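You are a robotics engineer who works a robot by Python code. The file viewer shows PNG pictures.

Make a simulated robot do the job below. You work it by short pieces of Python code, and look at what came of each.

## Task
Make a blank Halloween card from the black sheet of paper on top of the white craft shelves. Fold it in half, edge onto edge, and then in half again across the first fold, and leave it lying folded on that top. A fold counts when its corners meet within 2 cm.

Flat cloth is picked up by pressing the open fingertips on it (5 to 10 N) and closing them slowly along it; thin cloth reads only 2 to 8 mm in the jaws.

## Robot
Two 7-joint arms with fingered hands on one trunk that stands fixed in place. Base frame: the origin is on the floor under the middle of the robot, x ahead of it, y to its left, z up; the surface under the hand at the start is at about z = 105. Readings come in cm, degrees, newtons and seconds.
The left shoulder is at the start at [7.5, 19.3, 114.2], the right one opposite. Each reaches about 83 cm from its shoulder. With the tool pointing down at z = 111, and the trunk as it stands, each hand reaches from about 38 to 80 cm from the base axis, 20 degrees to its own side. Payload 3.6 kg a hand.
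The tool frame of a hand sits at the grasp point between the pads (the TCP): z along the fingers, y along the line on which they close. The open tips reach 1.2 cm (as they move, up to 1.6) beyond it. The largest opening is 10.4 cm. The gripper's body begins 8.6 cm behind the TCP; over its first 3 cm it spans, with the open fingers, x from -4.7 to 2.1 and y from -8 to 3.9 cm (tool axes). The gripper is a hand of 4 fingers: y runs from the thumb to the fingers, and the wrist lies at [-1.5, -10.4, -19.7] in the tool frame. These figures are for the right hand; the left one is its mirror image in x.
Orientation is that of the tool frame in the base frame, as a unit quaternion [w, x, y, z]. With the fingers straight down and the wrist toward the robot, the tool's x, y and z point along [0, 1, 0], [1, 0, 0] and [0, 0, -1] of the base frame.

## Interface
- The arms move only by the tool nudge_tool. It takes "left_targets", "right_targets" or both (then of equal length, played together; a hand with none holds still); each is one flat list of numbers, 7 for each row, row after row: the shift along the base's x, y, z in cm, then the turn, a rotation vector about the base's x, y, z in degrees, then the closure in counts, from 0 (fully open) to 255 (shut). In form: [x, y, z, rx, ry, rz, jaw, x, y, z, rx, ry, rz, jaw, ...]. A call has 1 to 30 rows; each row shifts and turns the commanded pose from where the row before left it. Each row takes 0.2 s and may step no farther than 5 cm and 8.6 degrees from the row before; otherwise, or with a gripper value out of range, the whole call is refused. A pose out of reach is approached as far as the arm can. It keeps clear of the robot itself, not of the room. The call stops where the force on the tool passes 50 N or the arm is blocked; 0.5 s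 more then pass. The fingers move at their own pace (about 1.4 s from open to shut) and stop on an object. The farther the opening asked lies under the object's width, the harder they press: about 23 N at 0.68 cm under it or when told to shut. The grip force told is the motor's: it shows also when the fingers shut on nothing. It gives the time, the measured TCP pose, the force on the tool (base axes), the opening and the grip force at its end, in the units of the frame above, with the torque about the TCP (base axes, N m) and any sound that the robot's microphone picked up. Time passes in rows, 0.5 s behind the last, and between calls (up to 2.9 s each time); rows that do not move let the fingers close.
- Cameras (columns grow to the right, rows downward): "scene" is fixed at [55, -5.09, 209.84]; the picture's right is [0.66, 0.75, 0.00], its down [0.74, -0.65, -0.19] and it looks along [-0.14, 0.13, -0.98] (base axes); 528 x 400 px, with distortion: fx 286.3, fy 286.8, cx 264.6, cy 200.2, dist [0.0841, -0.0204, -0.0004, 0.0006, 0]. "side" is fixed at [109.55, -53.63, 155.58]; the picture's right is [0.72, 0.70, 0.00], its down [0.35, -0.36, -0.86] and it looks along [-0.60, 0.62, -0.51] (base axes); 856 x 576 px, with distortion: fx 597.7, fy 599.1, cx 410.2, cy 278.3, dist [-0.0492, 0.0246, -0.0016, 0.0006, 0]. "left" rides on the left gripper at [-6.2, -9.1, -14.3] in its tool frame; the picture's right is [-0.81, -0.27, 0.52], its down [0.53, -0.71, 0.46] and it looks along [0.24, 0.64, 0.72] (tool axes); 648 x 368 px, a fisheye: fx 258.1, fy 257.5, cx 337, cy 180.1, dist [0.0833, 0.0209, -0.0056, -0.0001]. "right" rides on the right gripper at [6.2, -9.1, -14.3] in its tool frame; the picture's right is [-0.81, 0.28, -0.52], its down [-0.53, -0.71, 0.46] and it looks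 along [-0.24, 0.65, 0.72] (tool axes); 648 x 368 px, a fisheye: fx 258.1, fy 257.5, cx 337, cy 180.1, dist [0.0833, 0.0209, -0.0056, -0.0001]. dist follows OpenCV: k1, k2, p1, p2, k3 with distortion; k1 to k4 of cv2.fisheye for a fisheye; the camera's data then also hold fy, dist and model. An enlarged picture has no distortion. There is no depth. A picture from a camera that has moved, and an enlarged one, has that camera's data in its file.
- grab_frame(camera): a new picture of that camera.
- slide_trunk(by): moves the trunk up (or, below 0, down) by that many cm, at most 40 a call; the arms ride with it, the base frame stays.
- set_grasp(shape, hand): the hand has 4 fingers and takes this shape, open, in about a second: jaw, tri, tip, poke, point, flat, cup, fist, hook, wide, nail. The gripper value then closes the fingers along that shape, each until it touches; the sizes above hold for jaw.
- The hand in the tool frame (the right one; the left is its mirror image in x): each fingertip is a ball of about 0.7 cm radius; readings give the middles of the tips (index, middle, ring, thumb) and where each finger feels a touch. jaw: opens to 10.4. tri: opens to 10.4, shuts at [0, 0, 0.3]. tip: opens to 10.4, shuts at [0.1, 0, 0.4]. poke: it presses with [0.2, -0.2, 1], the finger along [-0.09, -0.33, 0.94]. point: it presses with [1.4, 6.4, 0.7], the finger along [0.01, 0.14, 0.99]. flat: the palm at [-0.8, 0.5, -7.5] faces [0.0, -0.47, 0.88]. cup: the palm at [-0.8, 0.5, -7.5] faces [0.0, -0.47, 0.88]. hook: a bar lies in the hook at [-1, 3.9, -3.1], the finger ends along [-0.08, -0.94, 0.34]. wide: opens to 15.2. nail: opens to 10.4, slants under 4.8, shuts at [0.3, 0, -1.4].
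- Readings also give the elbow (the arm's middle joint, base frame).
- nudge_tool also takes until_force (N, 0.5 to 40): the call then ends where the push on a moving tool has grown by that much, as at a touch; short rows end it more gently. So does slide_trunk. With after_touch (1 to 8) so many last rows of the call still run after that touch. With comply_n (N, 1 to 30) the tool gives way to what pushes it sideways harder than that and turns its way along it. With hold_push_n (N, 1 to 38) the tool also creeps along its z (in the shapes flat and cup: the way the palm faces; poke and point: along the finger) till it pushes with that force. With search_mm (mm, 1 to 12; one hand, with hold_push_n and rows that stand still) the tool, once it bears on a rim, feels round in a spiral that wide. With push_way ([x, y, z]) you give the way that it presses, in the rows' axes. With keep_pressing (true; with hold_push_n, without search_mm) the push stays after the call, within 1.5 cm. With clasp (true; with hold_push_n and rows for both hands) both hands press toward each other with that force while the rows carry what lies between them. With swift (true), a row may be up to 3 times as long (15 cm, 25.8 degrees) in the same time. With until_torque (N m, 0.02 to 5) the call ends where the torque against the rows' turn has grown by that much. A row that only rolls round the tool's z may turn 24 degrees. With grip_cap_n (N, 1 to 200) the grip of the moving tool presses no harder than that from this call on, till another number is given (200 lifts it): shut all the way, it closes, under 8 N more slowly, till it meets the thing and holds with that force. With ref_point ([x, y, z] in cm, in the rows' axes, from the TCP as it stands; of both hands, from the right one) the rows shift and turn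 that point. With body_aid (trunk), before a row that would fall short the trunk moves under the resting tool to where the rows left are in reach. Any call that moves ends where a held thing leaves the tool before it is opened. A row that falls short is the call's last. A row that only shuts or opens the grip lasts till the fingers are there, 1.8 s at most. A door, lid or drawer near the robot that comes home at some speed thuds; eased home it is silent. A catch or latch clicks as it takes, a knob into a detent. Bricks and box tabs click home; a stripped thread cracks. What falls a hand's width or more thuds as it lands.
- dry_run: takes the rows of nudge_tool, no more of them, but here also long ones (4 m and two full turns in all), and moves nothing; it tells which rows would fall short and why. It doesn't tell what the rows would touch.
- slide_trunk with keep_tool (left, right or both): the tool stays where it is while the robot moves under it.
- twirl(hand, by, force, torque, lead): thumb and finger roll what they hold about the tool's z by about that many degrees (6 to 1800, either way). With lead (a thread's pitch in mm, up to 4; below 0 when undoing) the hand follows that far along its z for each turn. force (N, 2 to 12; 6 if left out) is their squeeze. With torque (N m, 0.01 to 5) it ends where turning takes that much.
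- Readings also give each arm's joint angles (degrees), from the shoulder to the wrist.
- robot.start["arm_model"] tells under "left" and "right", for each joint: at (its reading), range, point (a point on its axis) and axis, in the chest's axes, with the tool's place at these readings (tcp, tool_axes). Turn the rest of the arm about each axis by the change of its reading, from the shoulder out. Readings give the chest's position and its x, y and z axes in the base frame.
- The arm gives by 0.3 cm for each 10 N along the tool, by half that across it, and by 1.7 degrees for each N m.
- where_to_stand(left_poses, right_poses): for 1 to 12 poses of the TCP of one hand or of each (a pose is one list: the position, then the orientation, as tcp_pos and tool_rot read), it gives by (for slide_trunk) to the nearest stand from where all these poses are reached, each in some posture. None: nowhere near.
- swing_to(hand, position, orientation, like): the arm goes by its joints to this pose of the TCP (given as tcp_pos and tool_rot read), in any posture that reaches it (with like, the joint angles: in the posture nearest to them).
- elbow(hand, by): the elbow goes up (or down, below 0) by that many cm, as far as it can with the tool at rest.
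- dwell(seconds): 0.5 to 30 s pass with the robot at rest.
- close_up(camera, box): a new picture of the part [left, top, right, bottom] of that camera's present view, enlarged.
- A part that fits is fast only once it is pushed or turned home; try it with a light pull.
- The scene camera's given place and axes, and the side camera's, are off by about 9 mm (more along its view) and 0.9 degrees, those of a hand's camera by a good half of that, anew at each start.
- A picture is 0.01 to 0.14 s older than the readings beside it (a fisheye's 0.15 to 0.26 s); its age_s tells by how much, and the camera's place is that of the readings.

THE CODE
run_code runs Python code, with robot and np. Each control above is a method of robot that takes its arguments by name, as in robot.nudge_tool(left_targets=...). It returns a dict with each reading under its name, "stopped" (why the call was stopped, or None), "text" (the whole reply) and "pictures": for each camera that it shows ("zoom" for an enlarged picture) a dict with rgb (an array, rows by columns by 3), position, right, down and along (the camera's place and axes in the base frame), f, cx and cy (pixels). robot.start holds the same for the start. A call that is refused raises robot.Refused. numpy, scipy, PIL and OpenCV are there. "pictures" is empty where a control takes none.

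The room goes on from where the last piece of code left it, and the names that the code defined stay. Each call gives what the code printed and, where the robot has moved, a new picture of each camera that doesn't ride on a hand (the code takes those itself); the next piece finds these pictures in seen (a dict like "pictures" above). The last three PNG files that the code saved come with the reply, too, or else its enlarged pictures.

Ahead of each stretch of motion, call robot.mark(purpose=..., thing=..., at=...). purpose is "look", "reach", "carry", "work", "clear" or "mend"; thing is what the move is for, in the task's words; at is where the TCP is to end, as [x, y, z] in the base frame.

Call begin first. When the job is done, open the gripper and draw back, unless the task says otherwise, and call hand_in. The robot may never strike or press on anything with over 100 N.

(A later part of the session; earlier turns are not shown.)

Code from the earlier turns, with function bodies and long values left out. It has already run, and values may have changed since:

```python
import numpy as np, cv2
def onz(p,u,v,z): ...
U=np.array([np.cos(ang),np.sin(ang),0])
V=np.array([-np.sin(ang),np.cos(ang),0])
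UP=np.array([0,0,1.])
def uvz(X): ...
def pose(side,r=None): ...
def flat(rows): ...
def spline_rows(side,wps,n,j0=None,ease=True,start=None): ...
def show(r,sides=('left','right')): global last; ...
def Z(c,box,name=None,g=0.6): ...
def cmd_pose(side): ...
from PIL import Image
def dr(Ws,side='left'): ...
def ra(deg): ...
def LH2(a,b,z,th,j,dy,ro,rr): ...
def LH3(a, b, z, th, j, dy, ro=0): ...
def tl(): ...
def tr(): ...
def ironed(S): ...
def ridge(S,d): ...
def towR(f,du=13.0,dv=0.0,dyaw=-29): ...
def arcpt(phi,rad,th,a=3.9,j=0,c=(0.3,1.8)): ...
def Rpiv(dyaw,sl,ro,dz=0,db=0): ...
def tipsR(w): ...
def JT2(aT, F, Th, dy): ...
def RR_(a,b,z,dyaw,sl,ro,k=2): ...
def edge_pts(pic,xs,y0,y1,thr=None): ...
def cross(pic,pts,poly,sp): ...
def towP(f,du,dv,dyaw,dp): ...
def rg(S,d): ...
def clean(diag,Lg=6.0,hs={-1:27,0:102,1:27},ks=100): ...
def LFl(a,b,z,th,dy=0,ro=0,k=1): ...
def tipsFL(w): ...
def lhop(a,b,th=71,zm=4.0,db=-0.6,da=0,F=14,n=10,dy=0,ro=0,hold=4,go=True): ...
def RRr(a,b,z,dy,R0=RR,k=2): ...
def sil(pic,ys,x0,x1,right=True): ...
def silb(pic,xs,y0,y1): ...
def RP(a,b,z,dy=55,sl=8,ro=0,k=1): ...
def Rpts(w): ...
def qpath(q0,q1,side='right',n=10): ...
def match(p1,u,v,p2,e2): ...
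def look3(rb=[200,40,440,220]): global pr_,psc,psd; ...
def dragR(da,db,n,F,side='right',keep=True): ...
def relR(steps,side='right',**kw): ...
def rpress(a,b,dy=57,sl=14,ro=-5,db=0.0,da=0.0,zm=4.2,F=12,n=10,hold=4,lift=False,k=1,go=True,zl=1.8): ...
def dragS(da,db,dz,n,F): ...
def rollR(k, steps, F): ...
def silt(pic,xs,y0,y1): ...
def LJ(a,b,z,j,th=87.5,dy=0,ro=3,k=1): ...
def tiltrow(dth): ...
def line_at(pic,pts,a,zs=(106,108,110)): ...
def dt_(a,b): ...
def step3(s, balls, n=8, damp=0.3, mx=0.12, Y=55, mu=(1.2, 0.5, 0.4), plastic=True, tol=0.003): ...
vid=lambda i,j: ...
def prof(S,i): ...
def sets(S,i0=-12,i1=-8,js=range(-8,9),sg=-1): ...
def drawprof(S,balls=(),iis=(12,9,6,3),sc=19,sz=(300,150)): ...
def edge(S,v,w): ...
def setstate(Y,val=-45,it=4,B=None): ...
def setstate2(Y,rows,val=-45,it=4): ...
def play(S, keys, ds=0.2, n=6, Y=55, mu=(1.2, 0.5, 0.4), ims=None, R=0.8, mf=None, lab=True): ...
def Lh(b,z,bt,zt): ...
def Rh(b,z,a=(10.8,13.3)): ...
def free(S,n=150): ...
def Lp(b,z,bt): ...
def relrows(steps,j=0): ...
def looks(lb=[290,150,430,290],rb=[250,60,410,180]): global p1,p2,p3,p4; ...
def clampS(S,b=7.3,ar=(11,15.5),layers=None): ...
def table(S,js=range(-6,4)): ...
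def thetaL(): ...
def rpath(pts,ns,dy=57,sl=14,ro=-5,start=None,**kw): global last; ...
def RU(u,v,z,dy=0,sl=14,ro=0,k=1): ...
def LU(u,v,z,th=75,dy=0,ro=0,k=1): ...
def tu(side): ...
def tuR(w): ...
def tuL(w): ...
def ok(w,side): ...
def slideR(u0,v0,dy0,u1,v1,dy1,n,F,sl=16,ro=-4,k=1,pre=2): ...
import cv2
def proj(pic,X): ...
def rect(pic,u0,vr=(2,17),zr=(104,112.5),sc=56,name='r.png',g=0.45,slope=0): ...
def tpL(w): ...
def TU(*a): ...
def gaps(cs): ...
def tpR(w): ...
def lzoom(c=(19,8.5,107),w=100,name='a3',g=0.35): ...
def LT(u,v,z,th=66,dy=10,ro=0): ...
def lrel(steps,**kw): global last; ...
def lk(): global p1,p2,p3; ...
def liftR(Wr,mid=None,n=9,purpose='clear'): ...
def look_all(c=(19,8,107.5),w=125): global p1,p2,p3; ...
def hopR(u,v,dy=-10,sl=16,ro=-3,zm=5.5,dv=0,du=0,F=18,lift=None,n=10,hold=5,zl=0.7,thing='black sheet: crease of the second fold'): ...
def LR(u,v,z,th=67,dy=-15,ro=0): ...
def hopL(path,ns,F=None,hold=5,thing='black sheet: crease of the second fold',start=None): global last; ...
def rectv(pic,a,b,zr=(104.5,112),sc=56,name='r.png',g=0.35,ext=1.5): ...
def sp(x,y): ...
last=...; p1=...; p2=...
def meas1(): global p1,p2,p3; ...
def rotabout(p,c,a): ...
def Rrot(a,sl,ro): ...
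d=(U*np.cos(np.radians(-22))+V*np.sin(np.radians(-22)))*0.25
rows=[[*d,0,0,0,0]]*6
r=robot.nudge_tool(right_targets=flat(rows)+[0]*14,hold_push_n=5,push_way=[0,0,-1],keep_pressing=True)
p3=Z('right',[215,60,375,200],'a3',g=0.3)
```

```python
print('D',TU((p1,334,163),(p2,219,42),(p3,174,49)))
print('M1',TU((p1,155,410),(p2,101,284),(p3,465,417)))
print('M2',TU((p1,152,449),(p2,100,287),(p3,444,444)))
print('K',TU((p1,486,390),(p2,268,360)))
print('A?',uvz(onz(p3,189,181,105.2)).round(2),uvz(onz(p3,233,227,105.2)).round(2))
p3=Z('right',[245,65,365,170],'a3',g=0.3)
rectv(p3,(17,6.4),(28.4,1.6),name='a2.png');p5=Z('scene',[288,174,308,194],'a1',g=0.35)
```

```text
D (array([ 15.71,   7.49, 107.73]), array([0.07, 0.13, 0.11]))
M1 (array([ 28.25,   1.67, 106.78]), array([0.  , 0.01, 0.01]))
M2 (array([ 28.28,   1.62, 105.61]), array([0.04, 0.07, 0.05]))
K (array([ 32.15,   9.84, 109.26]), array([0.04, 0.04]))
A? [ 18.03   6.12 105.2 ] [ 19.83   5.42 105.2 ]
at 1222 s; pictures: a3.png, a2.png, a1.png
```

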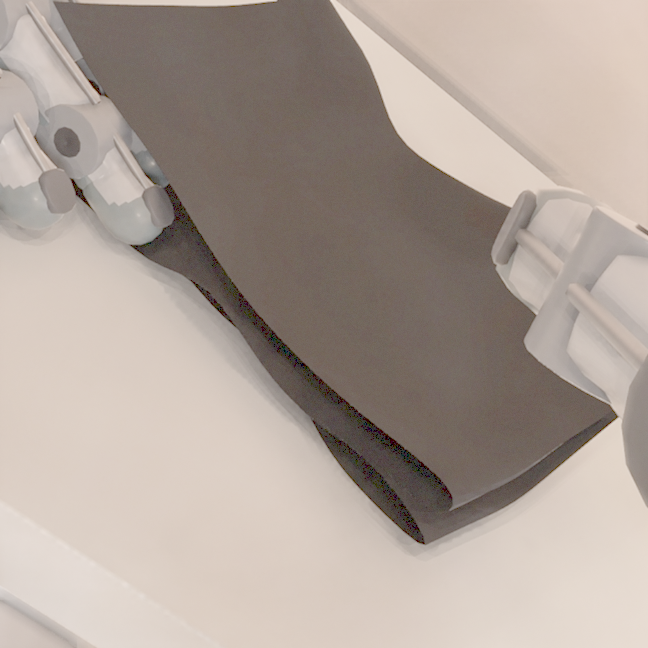

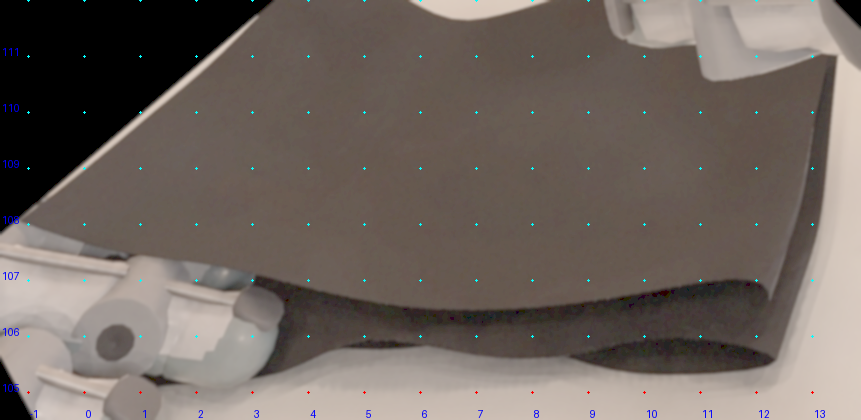

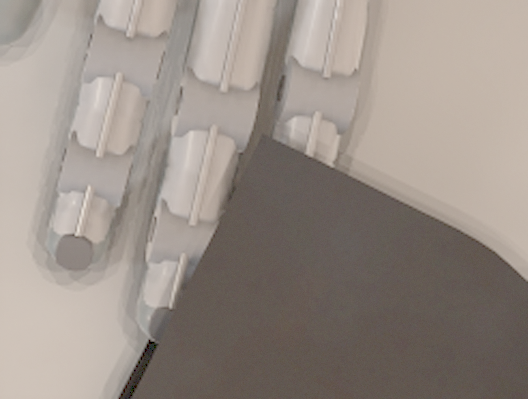

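```python
p5=Z('side',[425,240,475,285],'a1',g=0.3);p6=Z('scene',[292,196,322,228],'a2',g=0.3)
```

```text
at 1222 s; pictures: a1.png, a2.png
```

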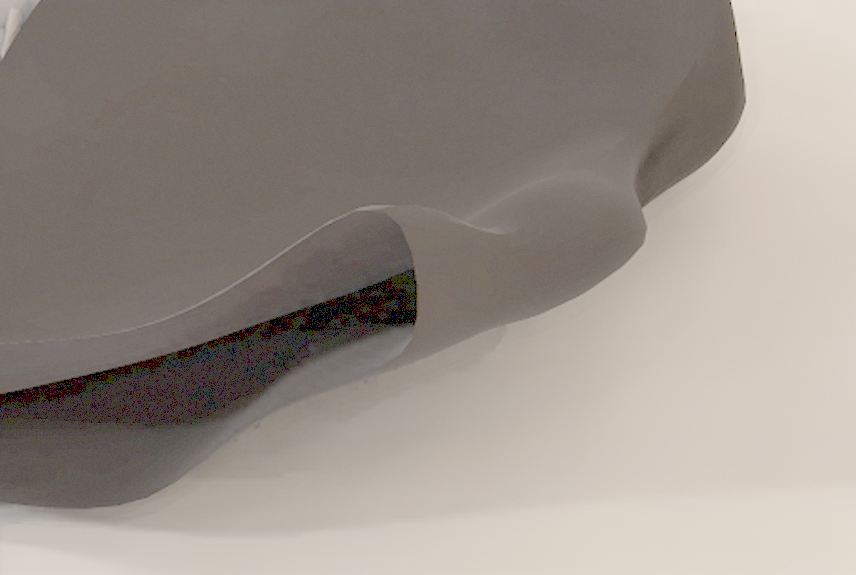

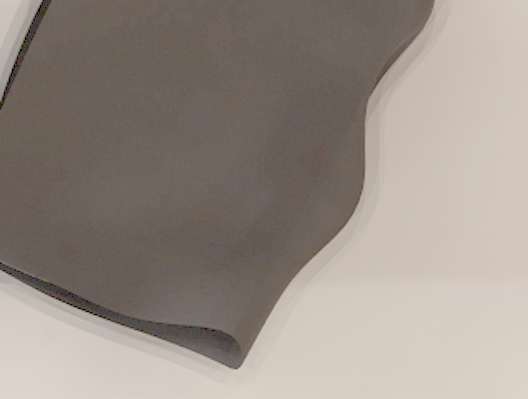

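```python
CO=np.array([28.3,1.65]);CY=-23.
def cf(x,y):
    a=np.radians(CY);return CO+x*np.array([np.cos(a),np.sin(a)])+y*np.array([-np.sin(a),np.cos(a)])
def fc(u,v):
    a=np.radians(CY);d=np.array([u,v])-CO;return np.array([d@[np.cos(a),np.sin(a)],d@[-np.sin(a),np.cos(a)]]).round(2)
m=cf(-3.2,7.4);print(m,[fc(*t[:2]) for t in tuR(RU(*m,0.7,-8,12,3))],tuR(RU(*m,0.7,-8,12,3)))
hopR(m[0],m[1],dy=-8,sl=12,ro=3,zm=5.8,dv=-0.9,du=-0.3,F=16,n=14,hold=6)
meas1();p3=Z('side',[425,245,480,292],'a3',g=0.3)
```

```text
[28.25  9.71] [array([-5.17,  5.79]), array([-3.24,  7.37]), array([-0.84,  7.09]), array([-6.65,  0.82])] [[25.8, 9.0, 106.1], [28.2, 9.7, 105.7], [30.3, 8.5, 105.9], [22.5, 5.0, 107.4]]
None [0.2, 0.1, 1.7]
t 1227.1 stopped None
right tcp uvz [ 25.5    0.53 100.24] F [-2.0, -0.1, 12.4] T [0.5, -1.12, 0.03] gap 9.61 grip 0.0 q [133.4, 28.1, -99.9, 128.8, 41.7, -58.6, 82.8] elbow [ 45.69 -35.44 120.28]
   tips [[25.65, 8.95, 106.11], [28.23, 9.85, 105.79], [30.11, 8.59, 105.84], [22.33, 4.93, 106.59]]
  | left_mean force: [0.14, -0.78, 13.69]
  | left_still pressing with: 14
  | right_mean force: [-1.6, -0.6, 7.83]
  | right_still pressing with: 16
  | right joints allow a turn about the tool's z of: [110.0, -30.0]
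  | chest position: [5.53, -0.07, 115.09]
cop [ 28.86   9.07 105.05]
at 1227 s; pictures: scene, side, a1.png, a2.png, a3.png
```

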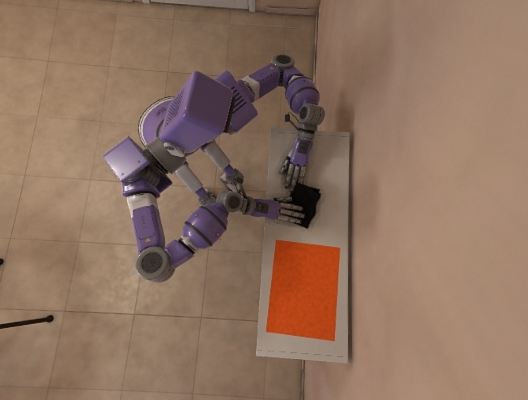

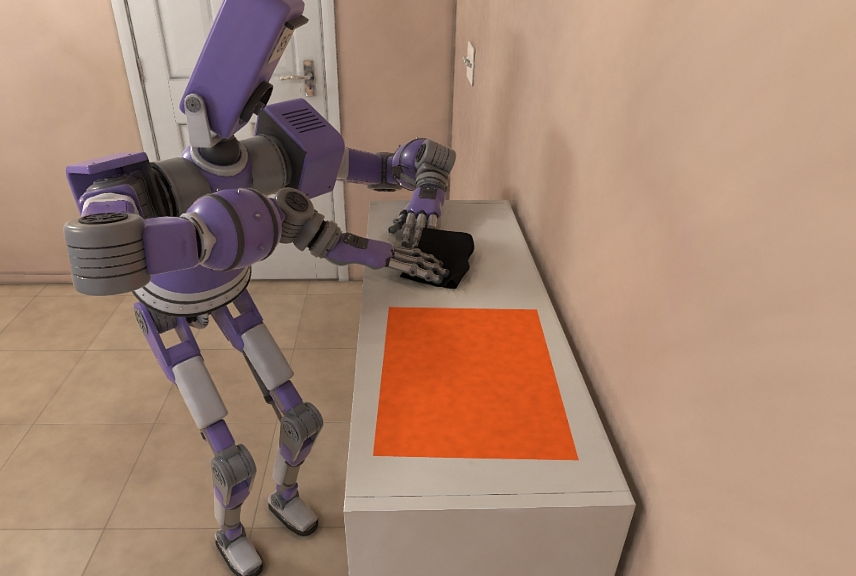

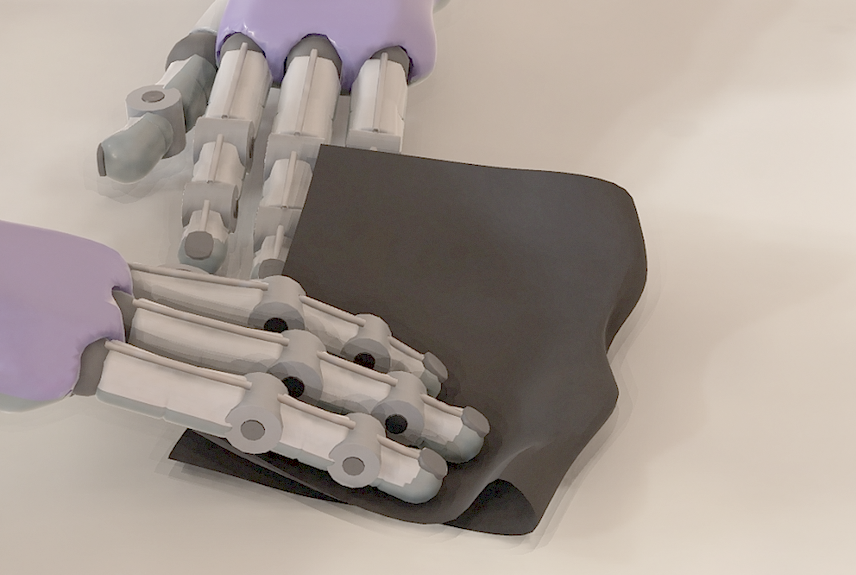

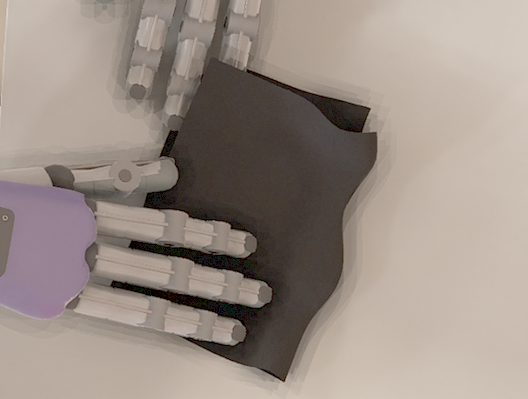

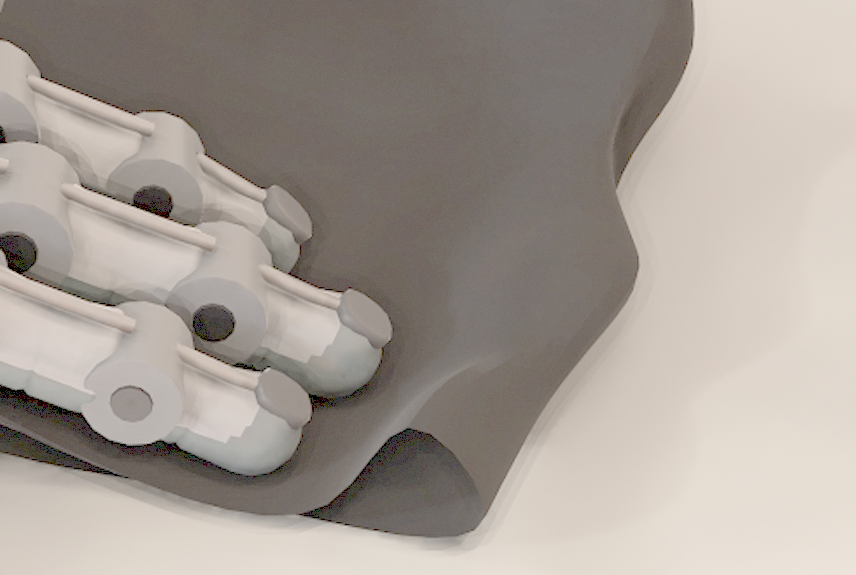

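```python
Ws=[LR(18.6,8.0,1.3,70,-11,4),LR(16.0,8.0,1.6,71,-11,3),LR(13.3,8.3,2.4,72,-11,3),LR(12.5,8.5,5.0,73,-11,3)]
rows=spline_rows('left',Ws,12,j0=0,start=cmd_pose('left'))
t=robot.dry_run(left_targets=flat(rows))['text'][:200].split('\n')[0];print(t)
if t.startswith('every'):
    robot.mark(purpose='mend',thing='black sheet: free the top corner',at=Ws[-1][0].round(1).tolist())
    r=robot.nudge_tool(left_targets=flat(rows));last={**last,**r};print(r['stopped'],r['left_contact_force'],tu('left'))
    meas1();p3=Z('right',[225,50,385,190],'a3',g=0.3)
```

```text
every row is in reach
None [0.6, 0.0, -0.1] [[11.4, 4.2, 110.4], [13.0, 6.3, 110.0], [12.5, 8.7, 110.1], [6.7, 2.4, 111.7]]
at 1231 s; pictures: scene, side, a1.png, a2.png, a3.png
```

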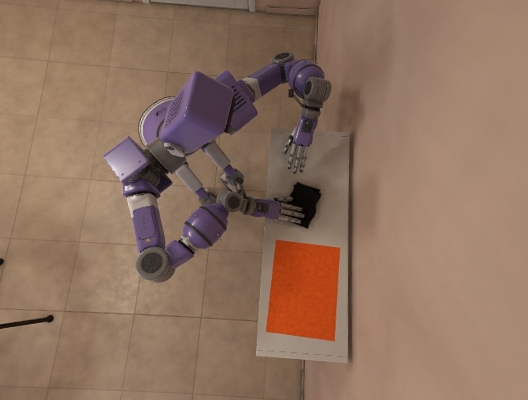

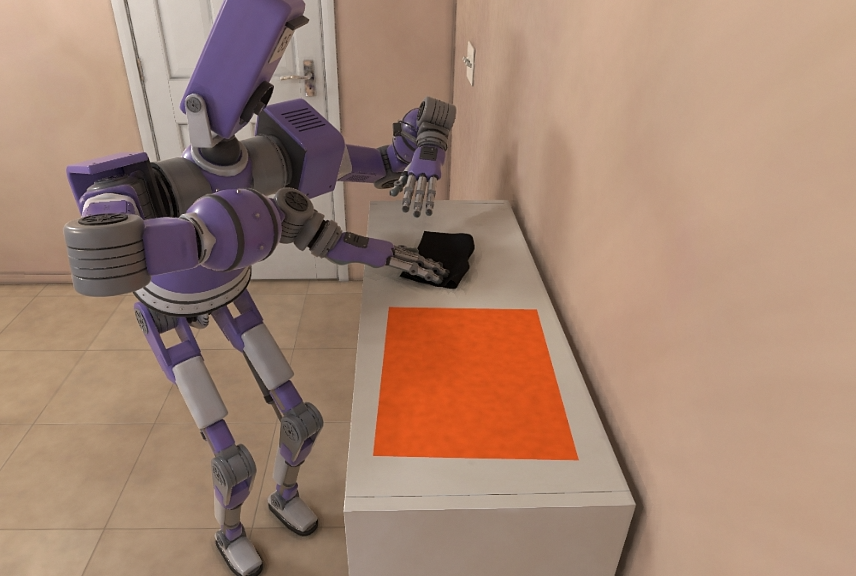

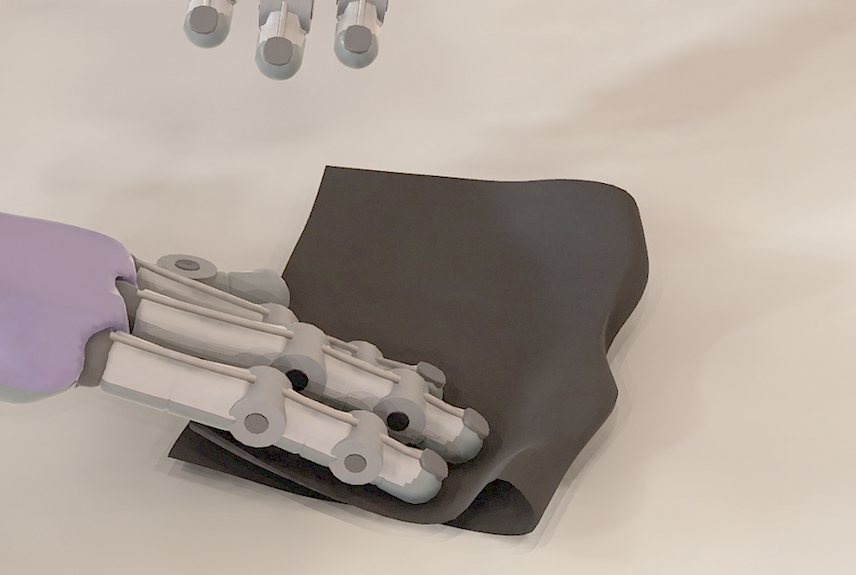

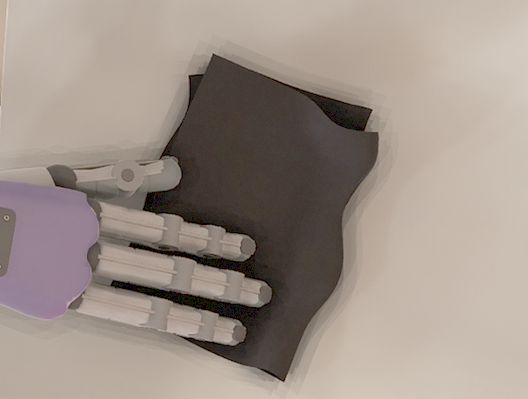

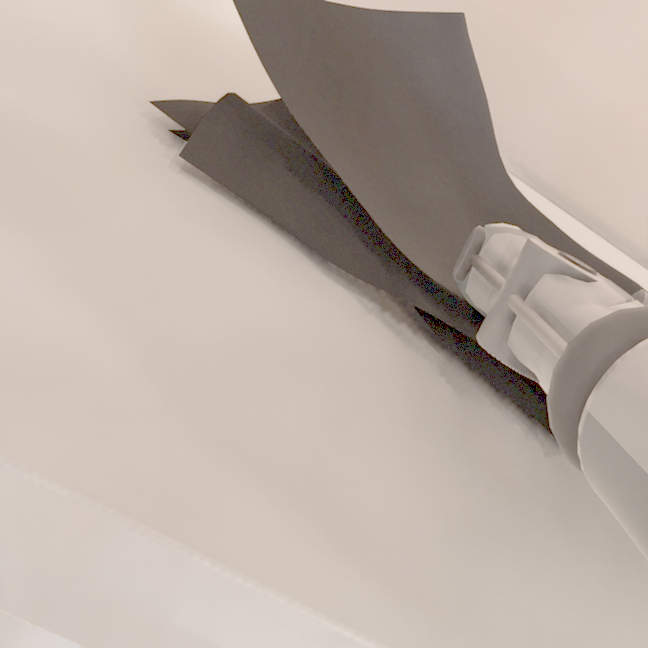

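```python
p3=Z('right',[245,35,345,135],'a3',g=0.3)
p2b=Z('scene',[288,176,308,196],'a2',g=0.3)
```

```text
at 1231 s; pictures: a3.png, a2.png
```

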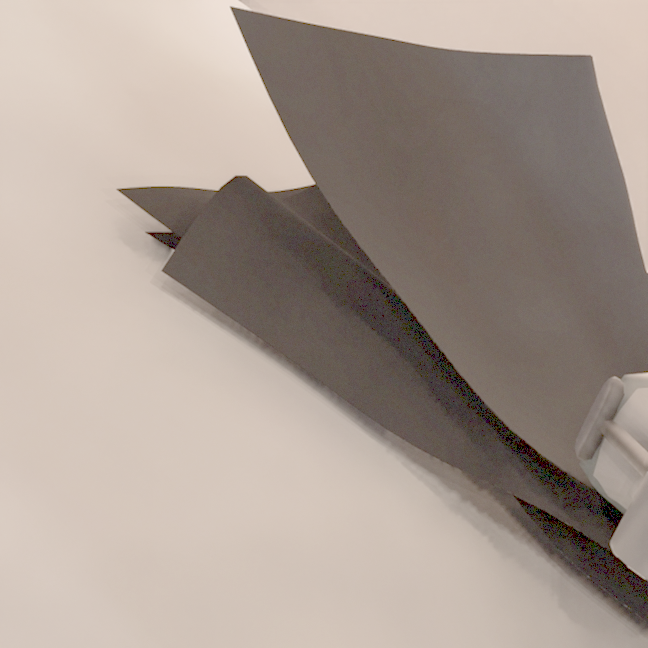

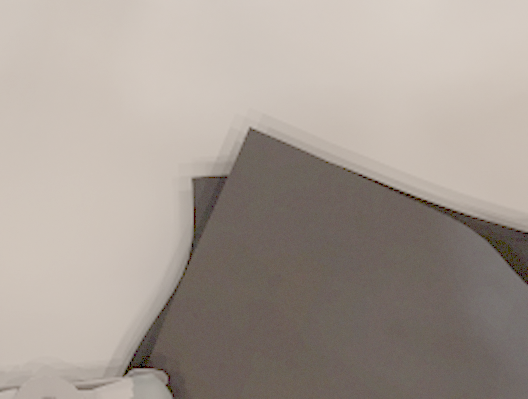

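```python
D_=TU((p1,326,166),(p2b,250,127),(p3,231,7));A_=TU((p2b,192,178),(p3,162,270))
print('D',D_,fc(*D_[0][:2]));print('A',A_,fc(*A_[0][:2]))
for z in (105.05,105.4,105.8): 
    b=uvz(onz(p3,117,189,z));c=uvz(onz(p3,146,233,z));print(z,'B',b.round(2),fc(*b[:2]),'C',c.round(2),fc(*c[:2]))
for n,t in [('Kapex',TU((p1,532,533),(p2,284,381))),('Kpeak',TU((p1,500,479),(p2,262,364))),('rear',TU((p1,630,195),(p2,377,132))),('bulge',TU((p1,617,398),(p2,342,270))),('dimple',TU((p1,606,350),(p2,343,215)))]: print(n,t,fc(*t[0][:2]))
i=uvz(onz(p2,372,110,105.6));print('inner',i.round(2),fc(*i[:2]))
m=uvz(onz(p1,168,456,105.3));print('M2',m.round(2),fc(*m[:2]))
```

```text
D (array([ 16.29,   7.18, 107.98]), array([0.1 , 0.04, 0.08])) [-13.22   0.4 ]
A (array([ 16.82,   6.18, 105.46]), array([0., 0.])) [-12.34  -0.32]
105.05 B [ 15.67   9.39 105.05] [-14.65   2.19] C [ 16.29   8.43 105.05] [-13.7    1.54]
105.4 B [ 15.82   8.18 105.4 ] [-14.04   1.13] C [ 16.4    7.27 105.4 ] [-13.15   0.52]
105.8 B [ 15.99   6.79 105.8 ] [-13.34  -0.08] C [ 16.54   5.95 105.8 ] [-12.51  -0.64]
Kapex (array([ 32.83,  11.11, 105.44]), array([0.1, 0.1])) [ 0.47 10.48]
Kpeak (array([ 32.11,  10.09, 106.62]), array([0.16, 0.16])) [0.21 9.26]
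rear (array([ 20.34,  15.38, 108.71]), array([0.1, 0.1])) [-12.69   9.53]
bulge (array([ 27.09,  14.07, 106.05]), array([0.04, 0.04])) [-5.97 10.96]
dimple (array([ 24.19,  14.19, 105.92]), array([0.01, 0.01])) [-8.68  9.94]
inner [ 18.5   15.81 105.6 ] [-14.55   9.2 ]
M2 [ 28.13   2.   105.3 ] [-0.3   0.26]
at 1231 s; pictures: none, as the robot has not moved
```

```python
a=cf(-12.2,1.75);b=cf(-11.9,1.7);print(a,b)
hopL([LR(15.0,8.3,5.6,72,-11,3),LR(a[0],a[1],4.3,71,-11,3),LR(b[0],b[1],0.9,70,-11,4)],[3,4,6],F=16,thing='black sheet: hold the four corners together',start=pose('left'))
meas1();p3=Z('right',[245,35,365,155],'a3',g=0.3)
```

```text
[17.75  8.03] [18.01  7.86]
None [-0.7, 0.4, 1.2] [[17.1, 3.3, 106.1], [18.7, 5.4, 105.9], [18.1, 7.7, 105.9], [12.2, 1.5, 107.0]]
t 1235.3 stopped None
left tcp uvz [ 9.41  6.05 99.5 ] F [-1.4, -0.1, 12.3] T [-0.67, -0.88, -0.04] gap 0.02 grip 0.1 q [4.0, 62.7, 40.6, 133.4, 108.5, -62.3, -27.4] elbow [-31.31   1.11 102.08]
   tips [[17.12, 3.65, 105.54], [18.65, 5.6, 105.77], [18.15, 7.96, 105.68], [12.07, 1.75, 106.22]]
  | left_mean force: [-1.04, 0.41, 7.45]
  | left_still pressing with: 16
  | left_touch: [[-1.25, 9.47, -1.98], -, -, -]
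  | right_mean force: [1.63, 1.64, 16.09]
  | right_still pressing with: 16
  | left joints allow a turn about the tool's z of: [40.0, -20.0]
  | chest position: [5.61, 0.07, 115.16]
cop [ 17.93   6.43 105.05]
at 1236 s; pictures: scene, side, a1.png, a2.png, a3.png
```

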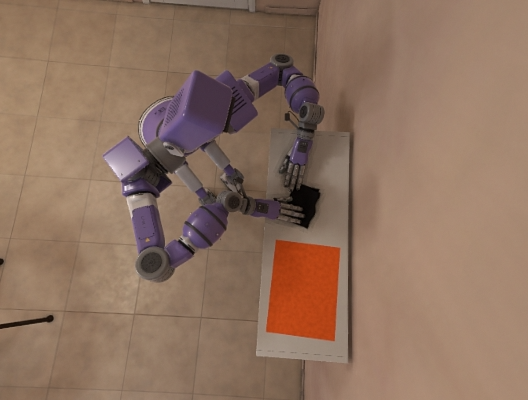

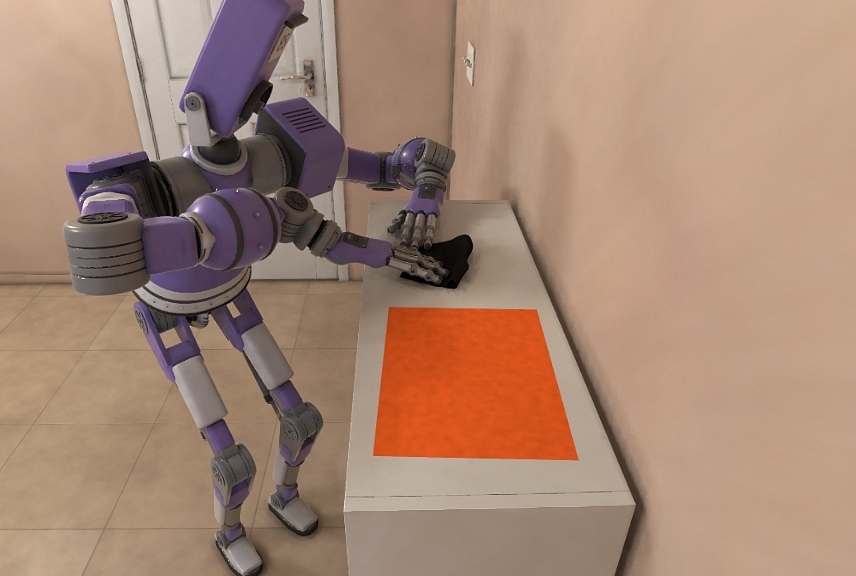

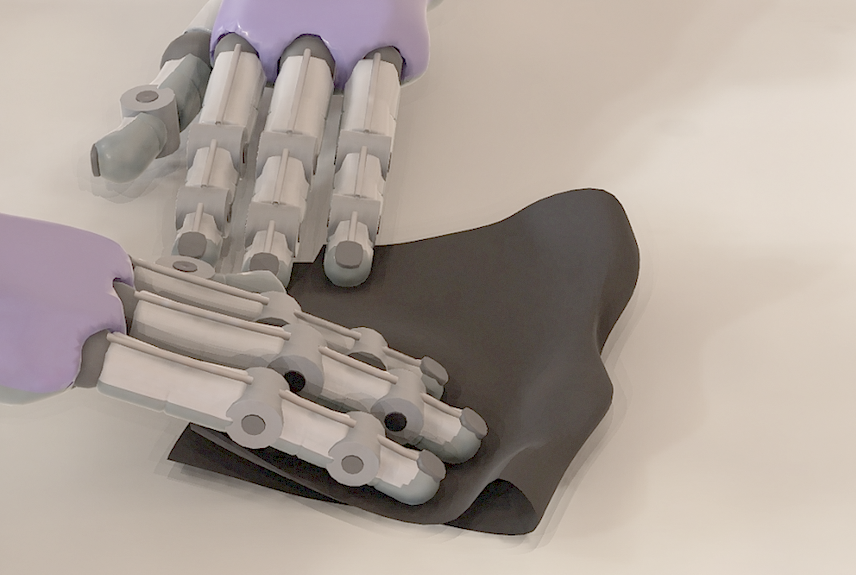

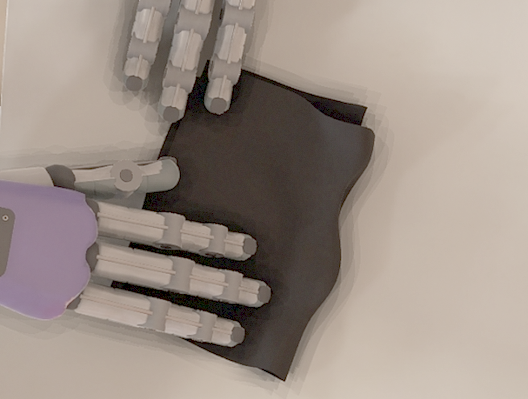

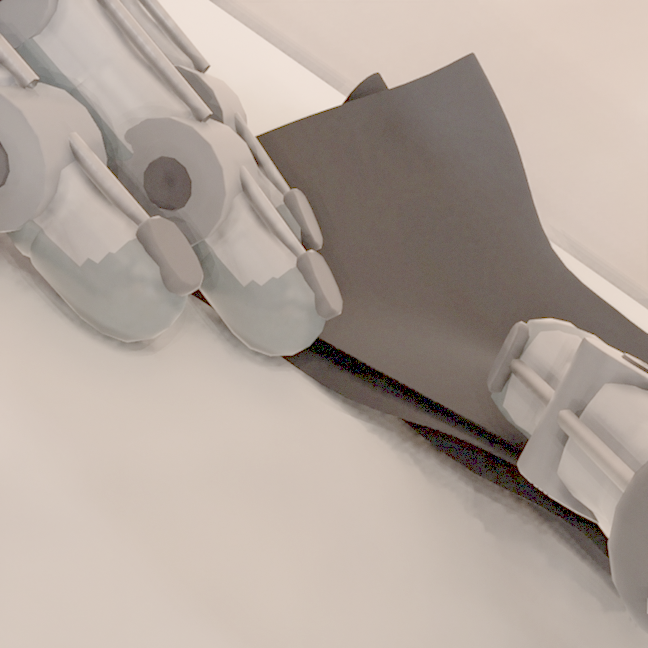

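```python
m=cf(-3.2,9.6);w=RU(*m,0.7,-19,10,2);print(m,[fc(*t[:2]) for t in tuR(w)],tuR(w),tpR(w))
hopR(m[0],m[1],dy=-19,sl=10,ro=2,zm=2.7,dv=-0.7,du=-0.3,F=22,lift=1.8,n=11,hold=8)
meas1();p3=Z('side',[425,245,480,292],'a3',g=0.3)
```

```text
[29.11 11.74] [array([-5.51,  8.36]), array([-3.19,  9.56]), array([-0.95,  8.89]), array([-7.9 ,  3.76])] [[26.5, 11.5, 106.1], [29.1, 11.7, 105.7], [30.9, 10.2, 105.9], [22.5, 8.2, 107.1]] {'wrist': [21.4, -12.5, 116.2], 'cam': [14.9, -7.2, 111.7], 'thenar': [19.6, -3.2, 107.8]}
None [-2.6, 1.0, 2.6]
t 1240.4 stopped None
right tcp uvz [ 24.65   3.11 100.07] F [-2.3, 0.2, 20.1] T [0.58, -1.87, 0.2] gap 0.01 grip 0.1 q [134.0, 18.1, -100.1, 124.6, 39.5, -70.9, 94.4] elbow [ 43.51 -30.77 120.61]
   tips [[26.45, 11.32, 105.69], [28.9, 11.64, 105.82], [30.68, 10.0, 105.75], [22.25, 7.92, 106.46]]
  | left_mean force: [2.8, -3.31, 16.89]
  | left_still pressing with: 16
  | left_touch: [-, [1.11, 10.29, -1.36], -, -]
  | right_mean force: [-3.32, 0.19, 13.65]
  | right_still pressing with: 22
  | right joints allow a turn about the tool's z of: [100.0, -50.0]
  | chest position: [5.62, -0.13, 114.91]
cop [ 29.07  11.19 105.05]
at 1240 s; pictures: scene, side, a1.png, a2.png, a3.png
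```

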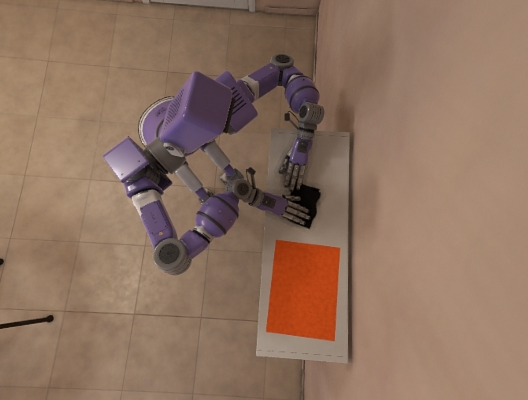

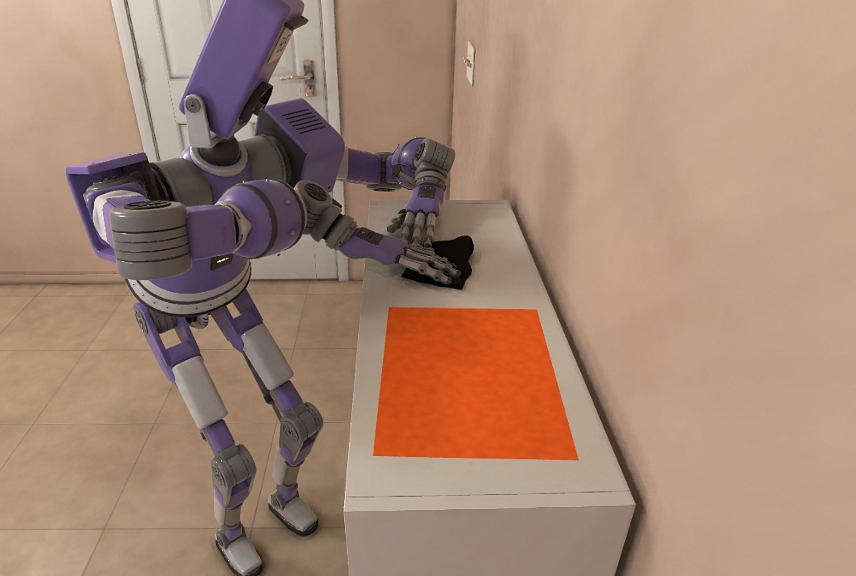

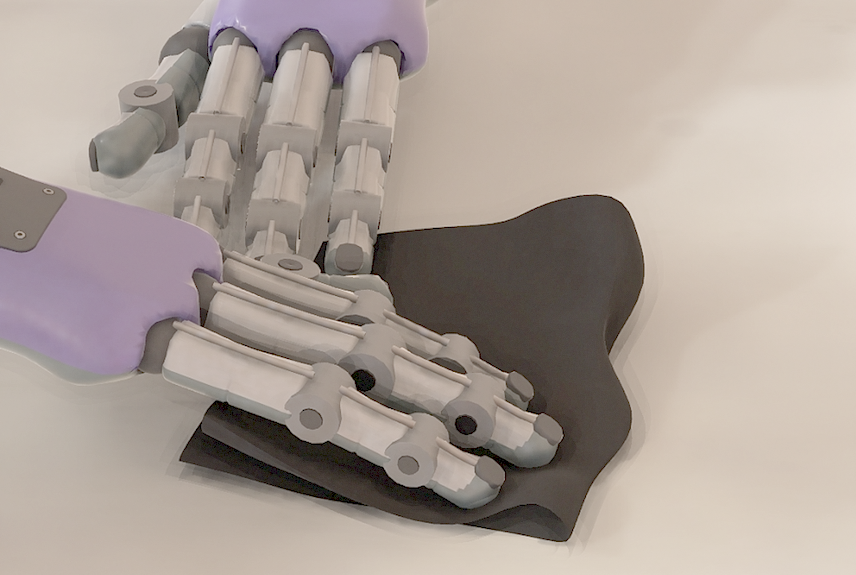

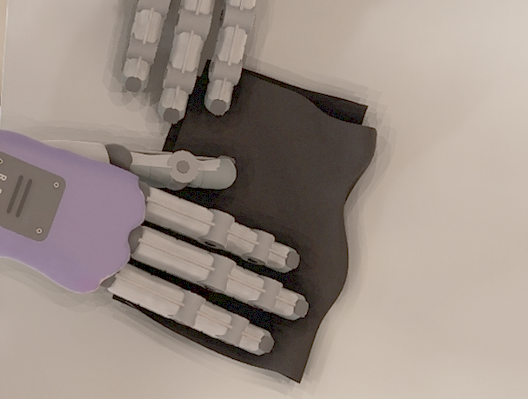

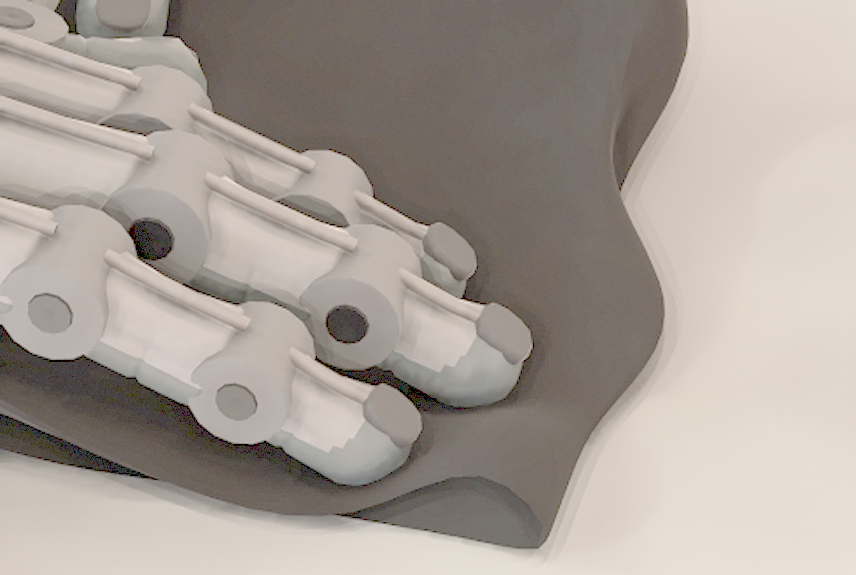

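```python
for n,t in [('Kapex',TU((p1,568,541),(p2,299,382))),('bulge',TU((p1,631,420),(p2,348,265))),('dimple',TU((p1,609,352),(p2,343,205)))]: print(n,t,fc(*t[0][:2]))
m=cf(-2.5,11.0);w=RU(*m,0.7,-14,8,2);print(m,[fc(*t[:2]) for t in tuR(w)],tuR(w),tpR(w))
hopR(m[0],m[1],dy=-14,sl=9,ro=2,zm=2.4,dv=-0.3,du=-0.1,F=26,lift=1.7,n=10,hold=9)
meas1();p3=Z('side',[425,245,480,292],'a3',g=0.3)
```

```text
Kapex (array([ 32.84,  11.98, 105.17]), array([0.04, 0.04])) [ 0.14 11.28]
bulge (array([ 26.69,  14.55, 105.13]), array([0.03, 0.03])) [-6.52 11.25]
dimple (array([ 23.6 ,  14.32, 105.52]), array([0.05, 0.05])) [-9.28  9.83]
[30.3  12.75] [array([-4.62,  9.61]), array([-2.52, 11.05]), array([-0.18, 10.41]), array([-6.67,  4.72])] [[27.8, 12.3, 106.0], [30.3, 12.8, 105.7], [32.2, 11.3, 105.9], [24.0, 8.6, 106.9]] {'wrist': [24.6, -12.4, 115.3], 'cam': [17.8, -7.5, 110.9], 'thenar': [22.1, -3.0, 107.2]}
None [0.0, 0.1, 2.7]
t 1245.2 stopped None
right tcp uvz [26.76  3.97 99.93] F [1.0, -1.6, 26.3] T [0.97, -1.98, -0.01] gap 0.01 grip 0.1 q [130.6, 22.5, -99.0, 121.9, 38.8, -63.5, 86.0] elbow [ 45.04 -32.65 119.28]
   tips [[27.92, 12.2, 105.64], [30.46, 12.77, 105.53], [32.39, 11.3, 105.7], [24.04, 8.57, 106.35]]
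  | left_mean force: [0.21, -1.18, 15.38]
  | left_still pressing with: 16
  | left_touch: [-, [1.08, 10.45, -1.34], -, -]
  | right_mean force: [-0.55, -1.22, 16.26]
  | right_still pressing with: 26
  | right_touch: [-, [-1.09, 10.64, -1.61], -, -]
  | right joints allow a turn about the tool's z of: [110.0, -40.0]
  | chest position: [5.57, -0.09, 115.19]
cop [ 30.15  11.69 105.05]
at 1245 s; pictures: scene, side, a1.png, a2.png, a3.png
```

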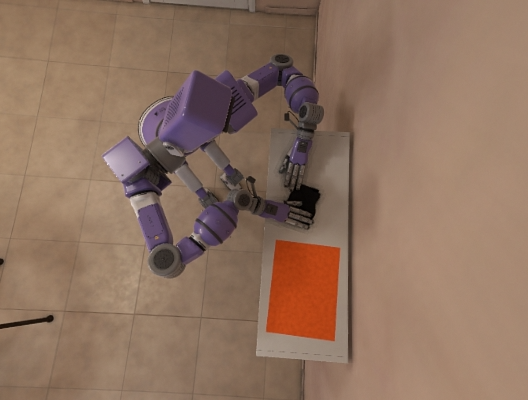

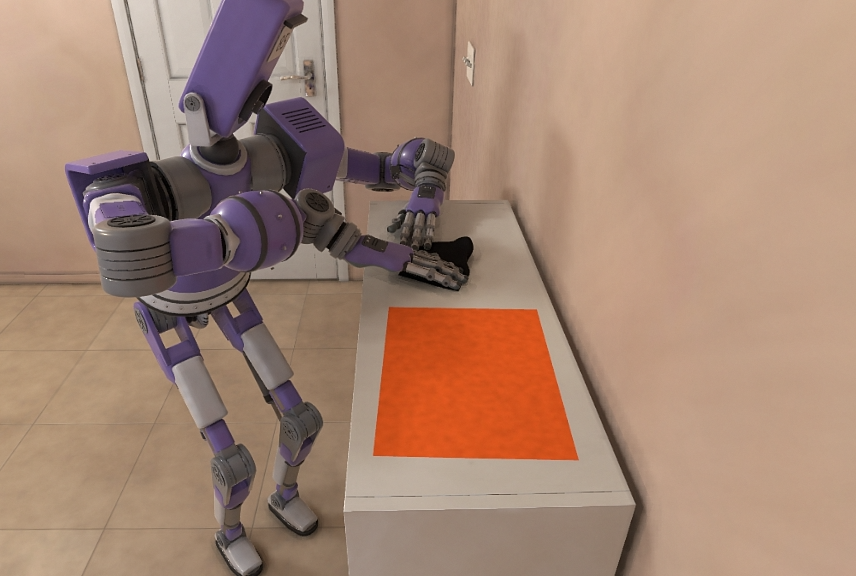

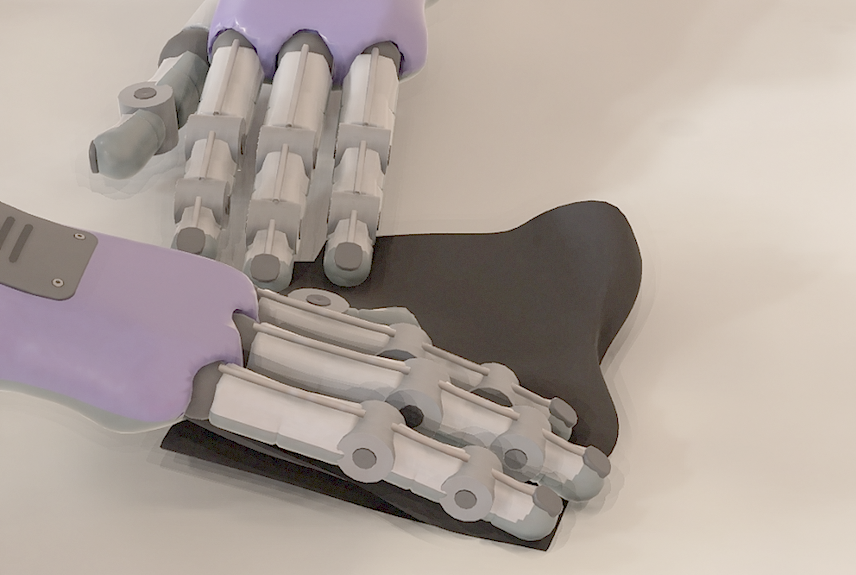

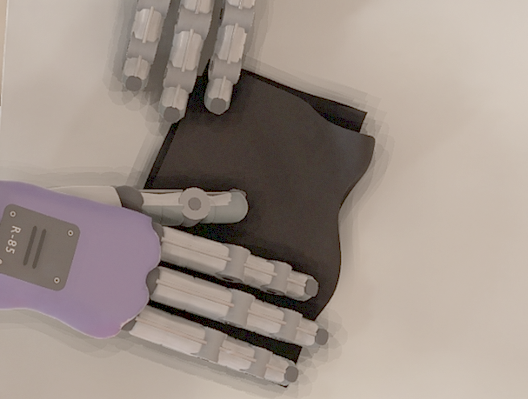

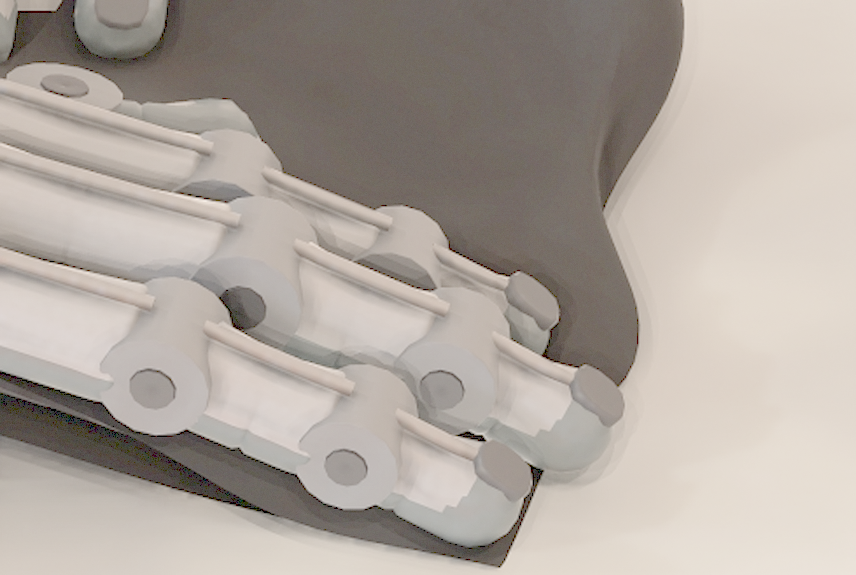

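```python
p5=Z('side',[448,232,478,278],'a1',g=0.3);p6=Z('scene',[302,184,324,212],'a2',g=0.3)
im=p5['rgb'].astype(float).mean(2);im=cv2.GaussianBlur(im,(0,0),3);lo,hi=np.percentile(im[im<60],[1,99]);print(lo,hi)
Image.fromarray((np.clip((im-lo)/(hi-lo),0,1)*255).astype(np.uint8)).save('a3.png')
```

```text
7.360542074236683 58.323951626549395
at 1245 s; pictures: a1.png, a2.png, a3.png
```

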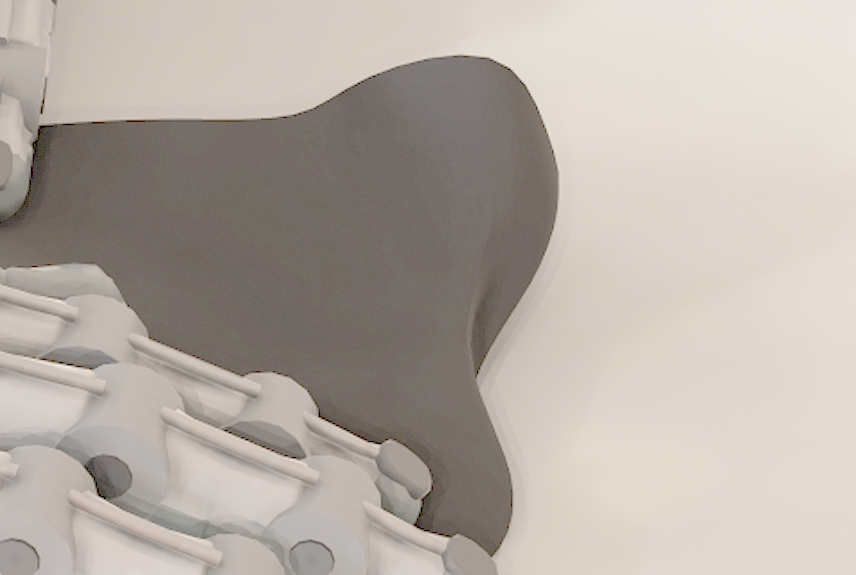

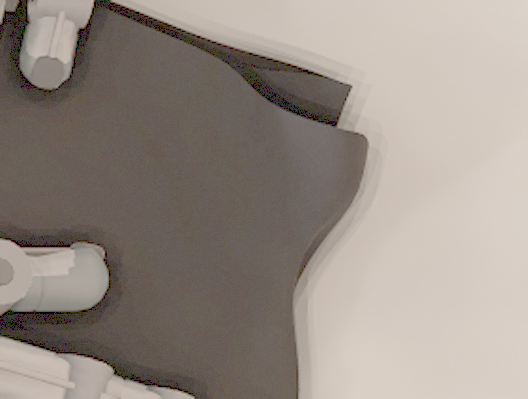

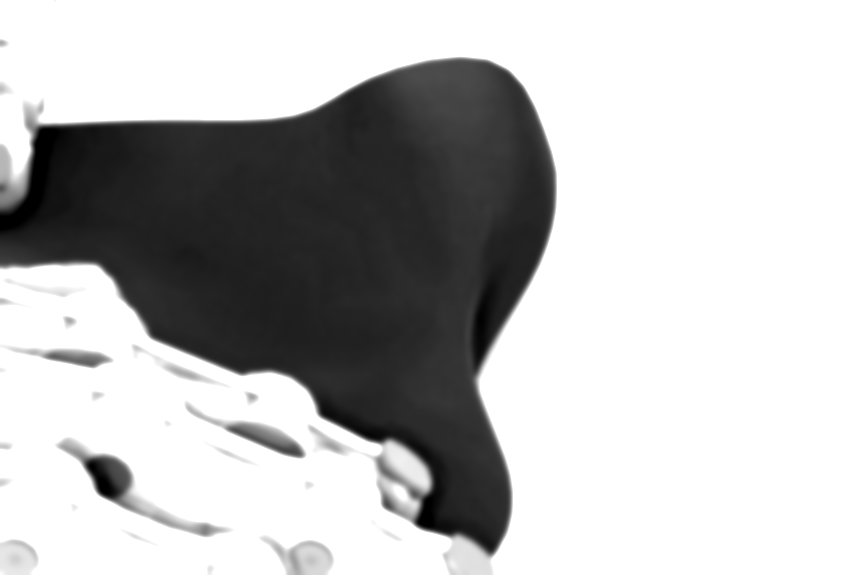

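```python
pl,Rl=pose('left');stl=cmd_pose('left')
wl=LU(14.5,20.5,6.5,80,6);print(tuL(wl),tpL(wl))
WL=[(pl+UP*2.0,stl[1],0),(pl+UP*4.5,stl[1],0),LU(14.5,12,7,76,-3),wl]
rl=spline_rows('left',WL,14,j0=0,start=stl)
t=robot.dry_run(left_targets=flat(rl))['text'][:200].split('\n')[0];print(t)
if t.startswith('every'):
    robot.mark(purpose='mend',thing='black sheet: pucker in the second fold',at=wl[0].round(1).tolist())
    r=robot.nudge_tool(left_targets=flat(rl));last={**last,**r};print(r['stopped'],tu('left'))
    p1=Z('side',[385,205,495,295],'a1',g=0.45);p2=Z('scene',[275,174,334,231],'a2',g=0.45);p3=lzoom((18.5,11,106.5),125)
```

```text
[[13.6, 18.1, 111.9], [14.5, 20.5, 111.5], [13.3, 22.5, 111.8], [9.7, 14.8, 113.4]] {'wrist': [-9.2, 18.4, 125.4], 'cam': [-6.2, 11.0, 120.3], 'body': [6.4, 23.3, 116.9], 'thenar': [-1.8, 14.7, 115.8]}
every row is in reach
None [[13.6, 18.1, 111.8], [14.3, 20.6, 111.4], [13.3, 22.6, 111.8], [9.8, 14.8, 113.7]]
at 1249 s; pictures: scene, side, a1.png, a2.png, a3.png
```

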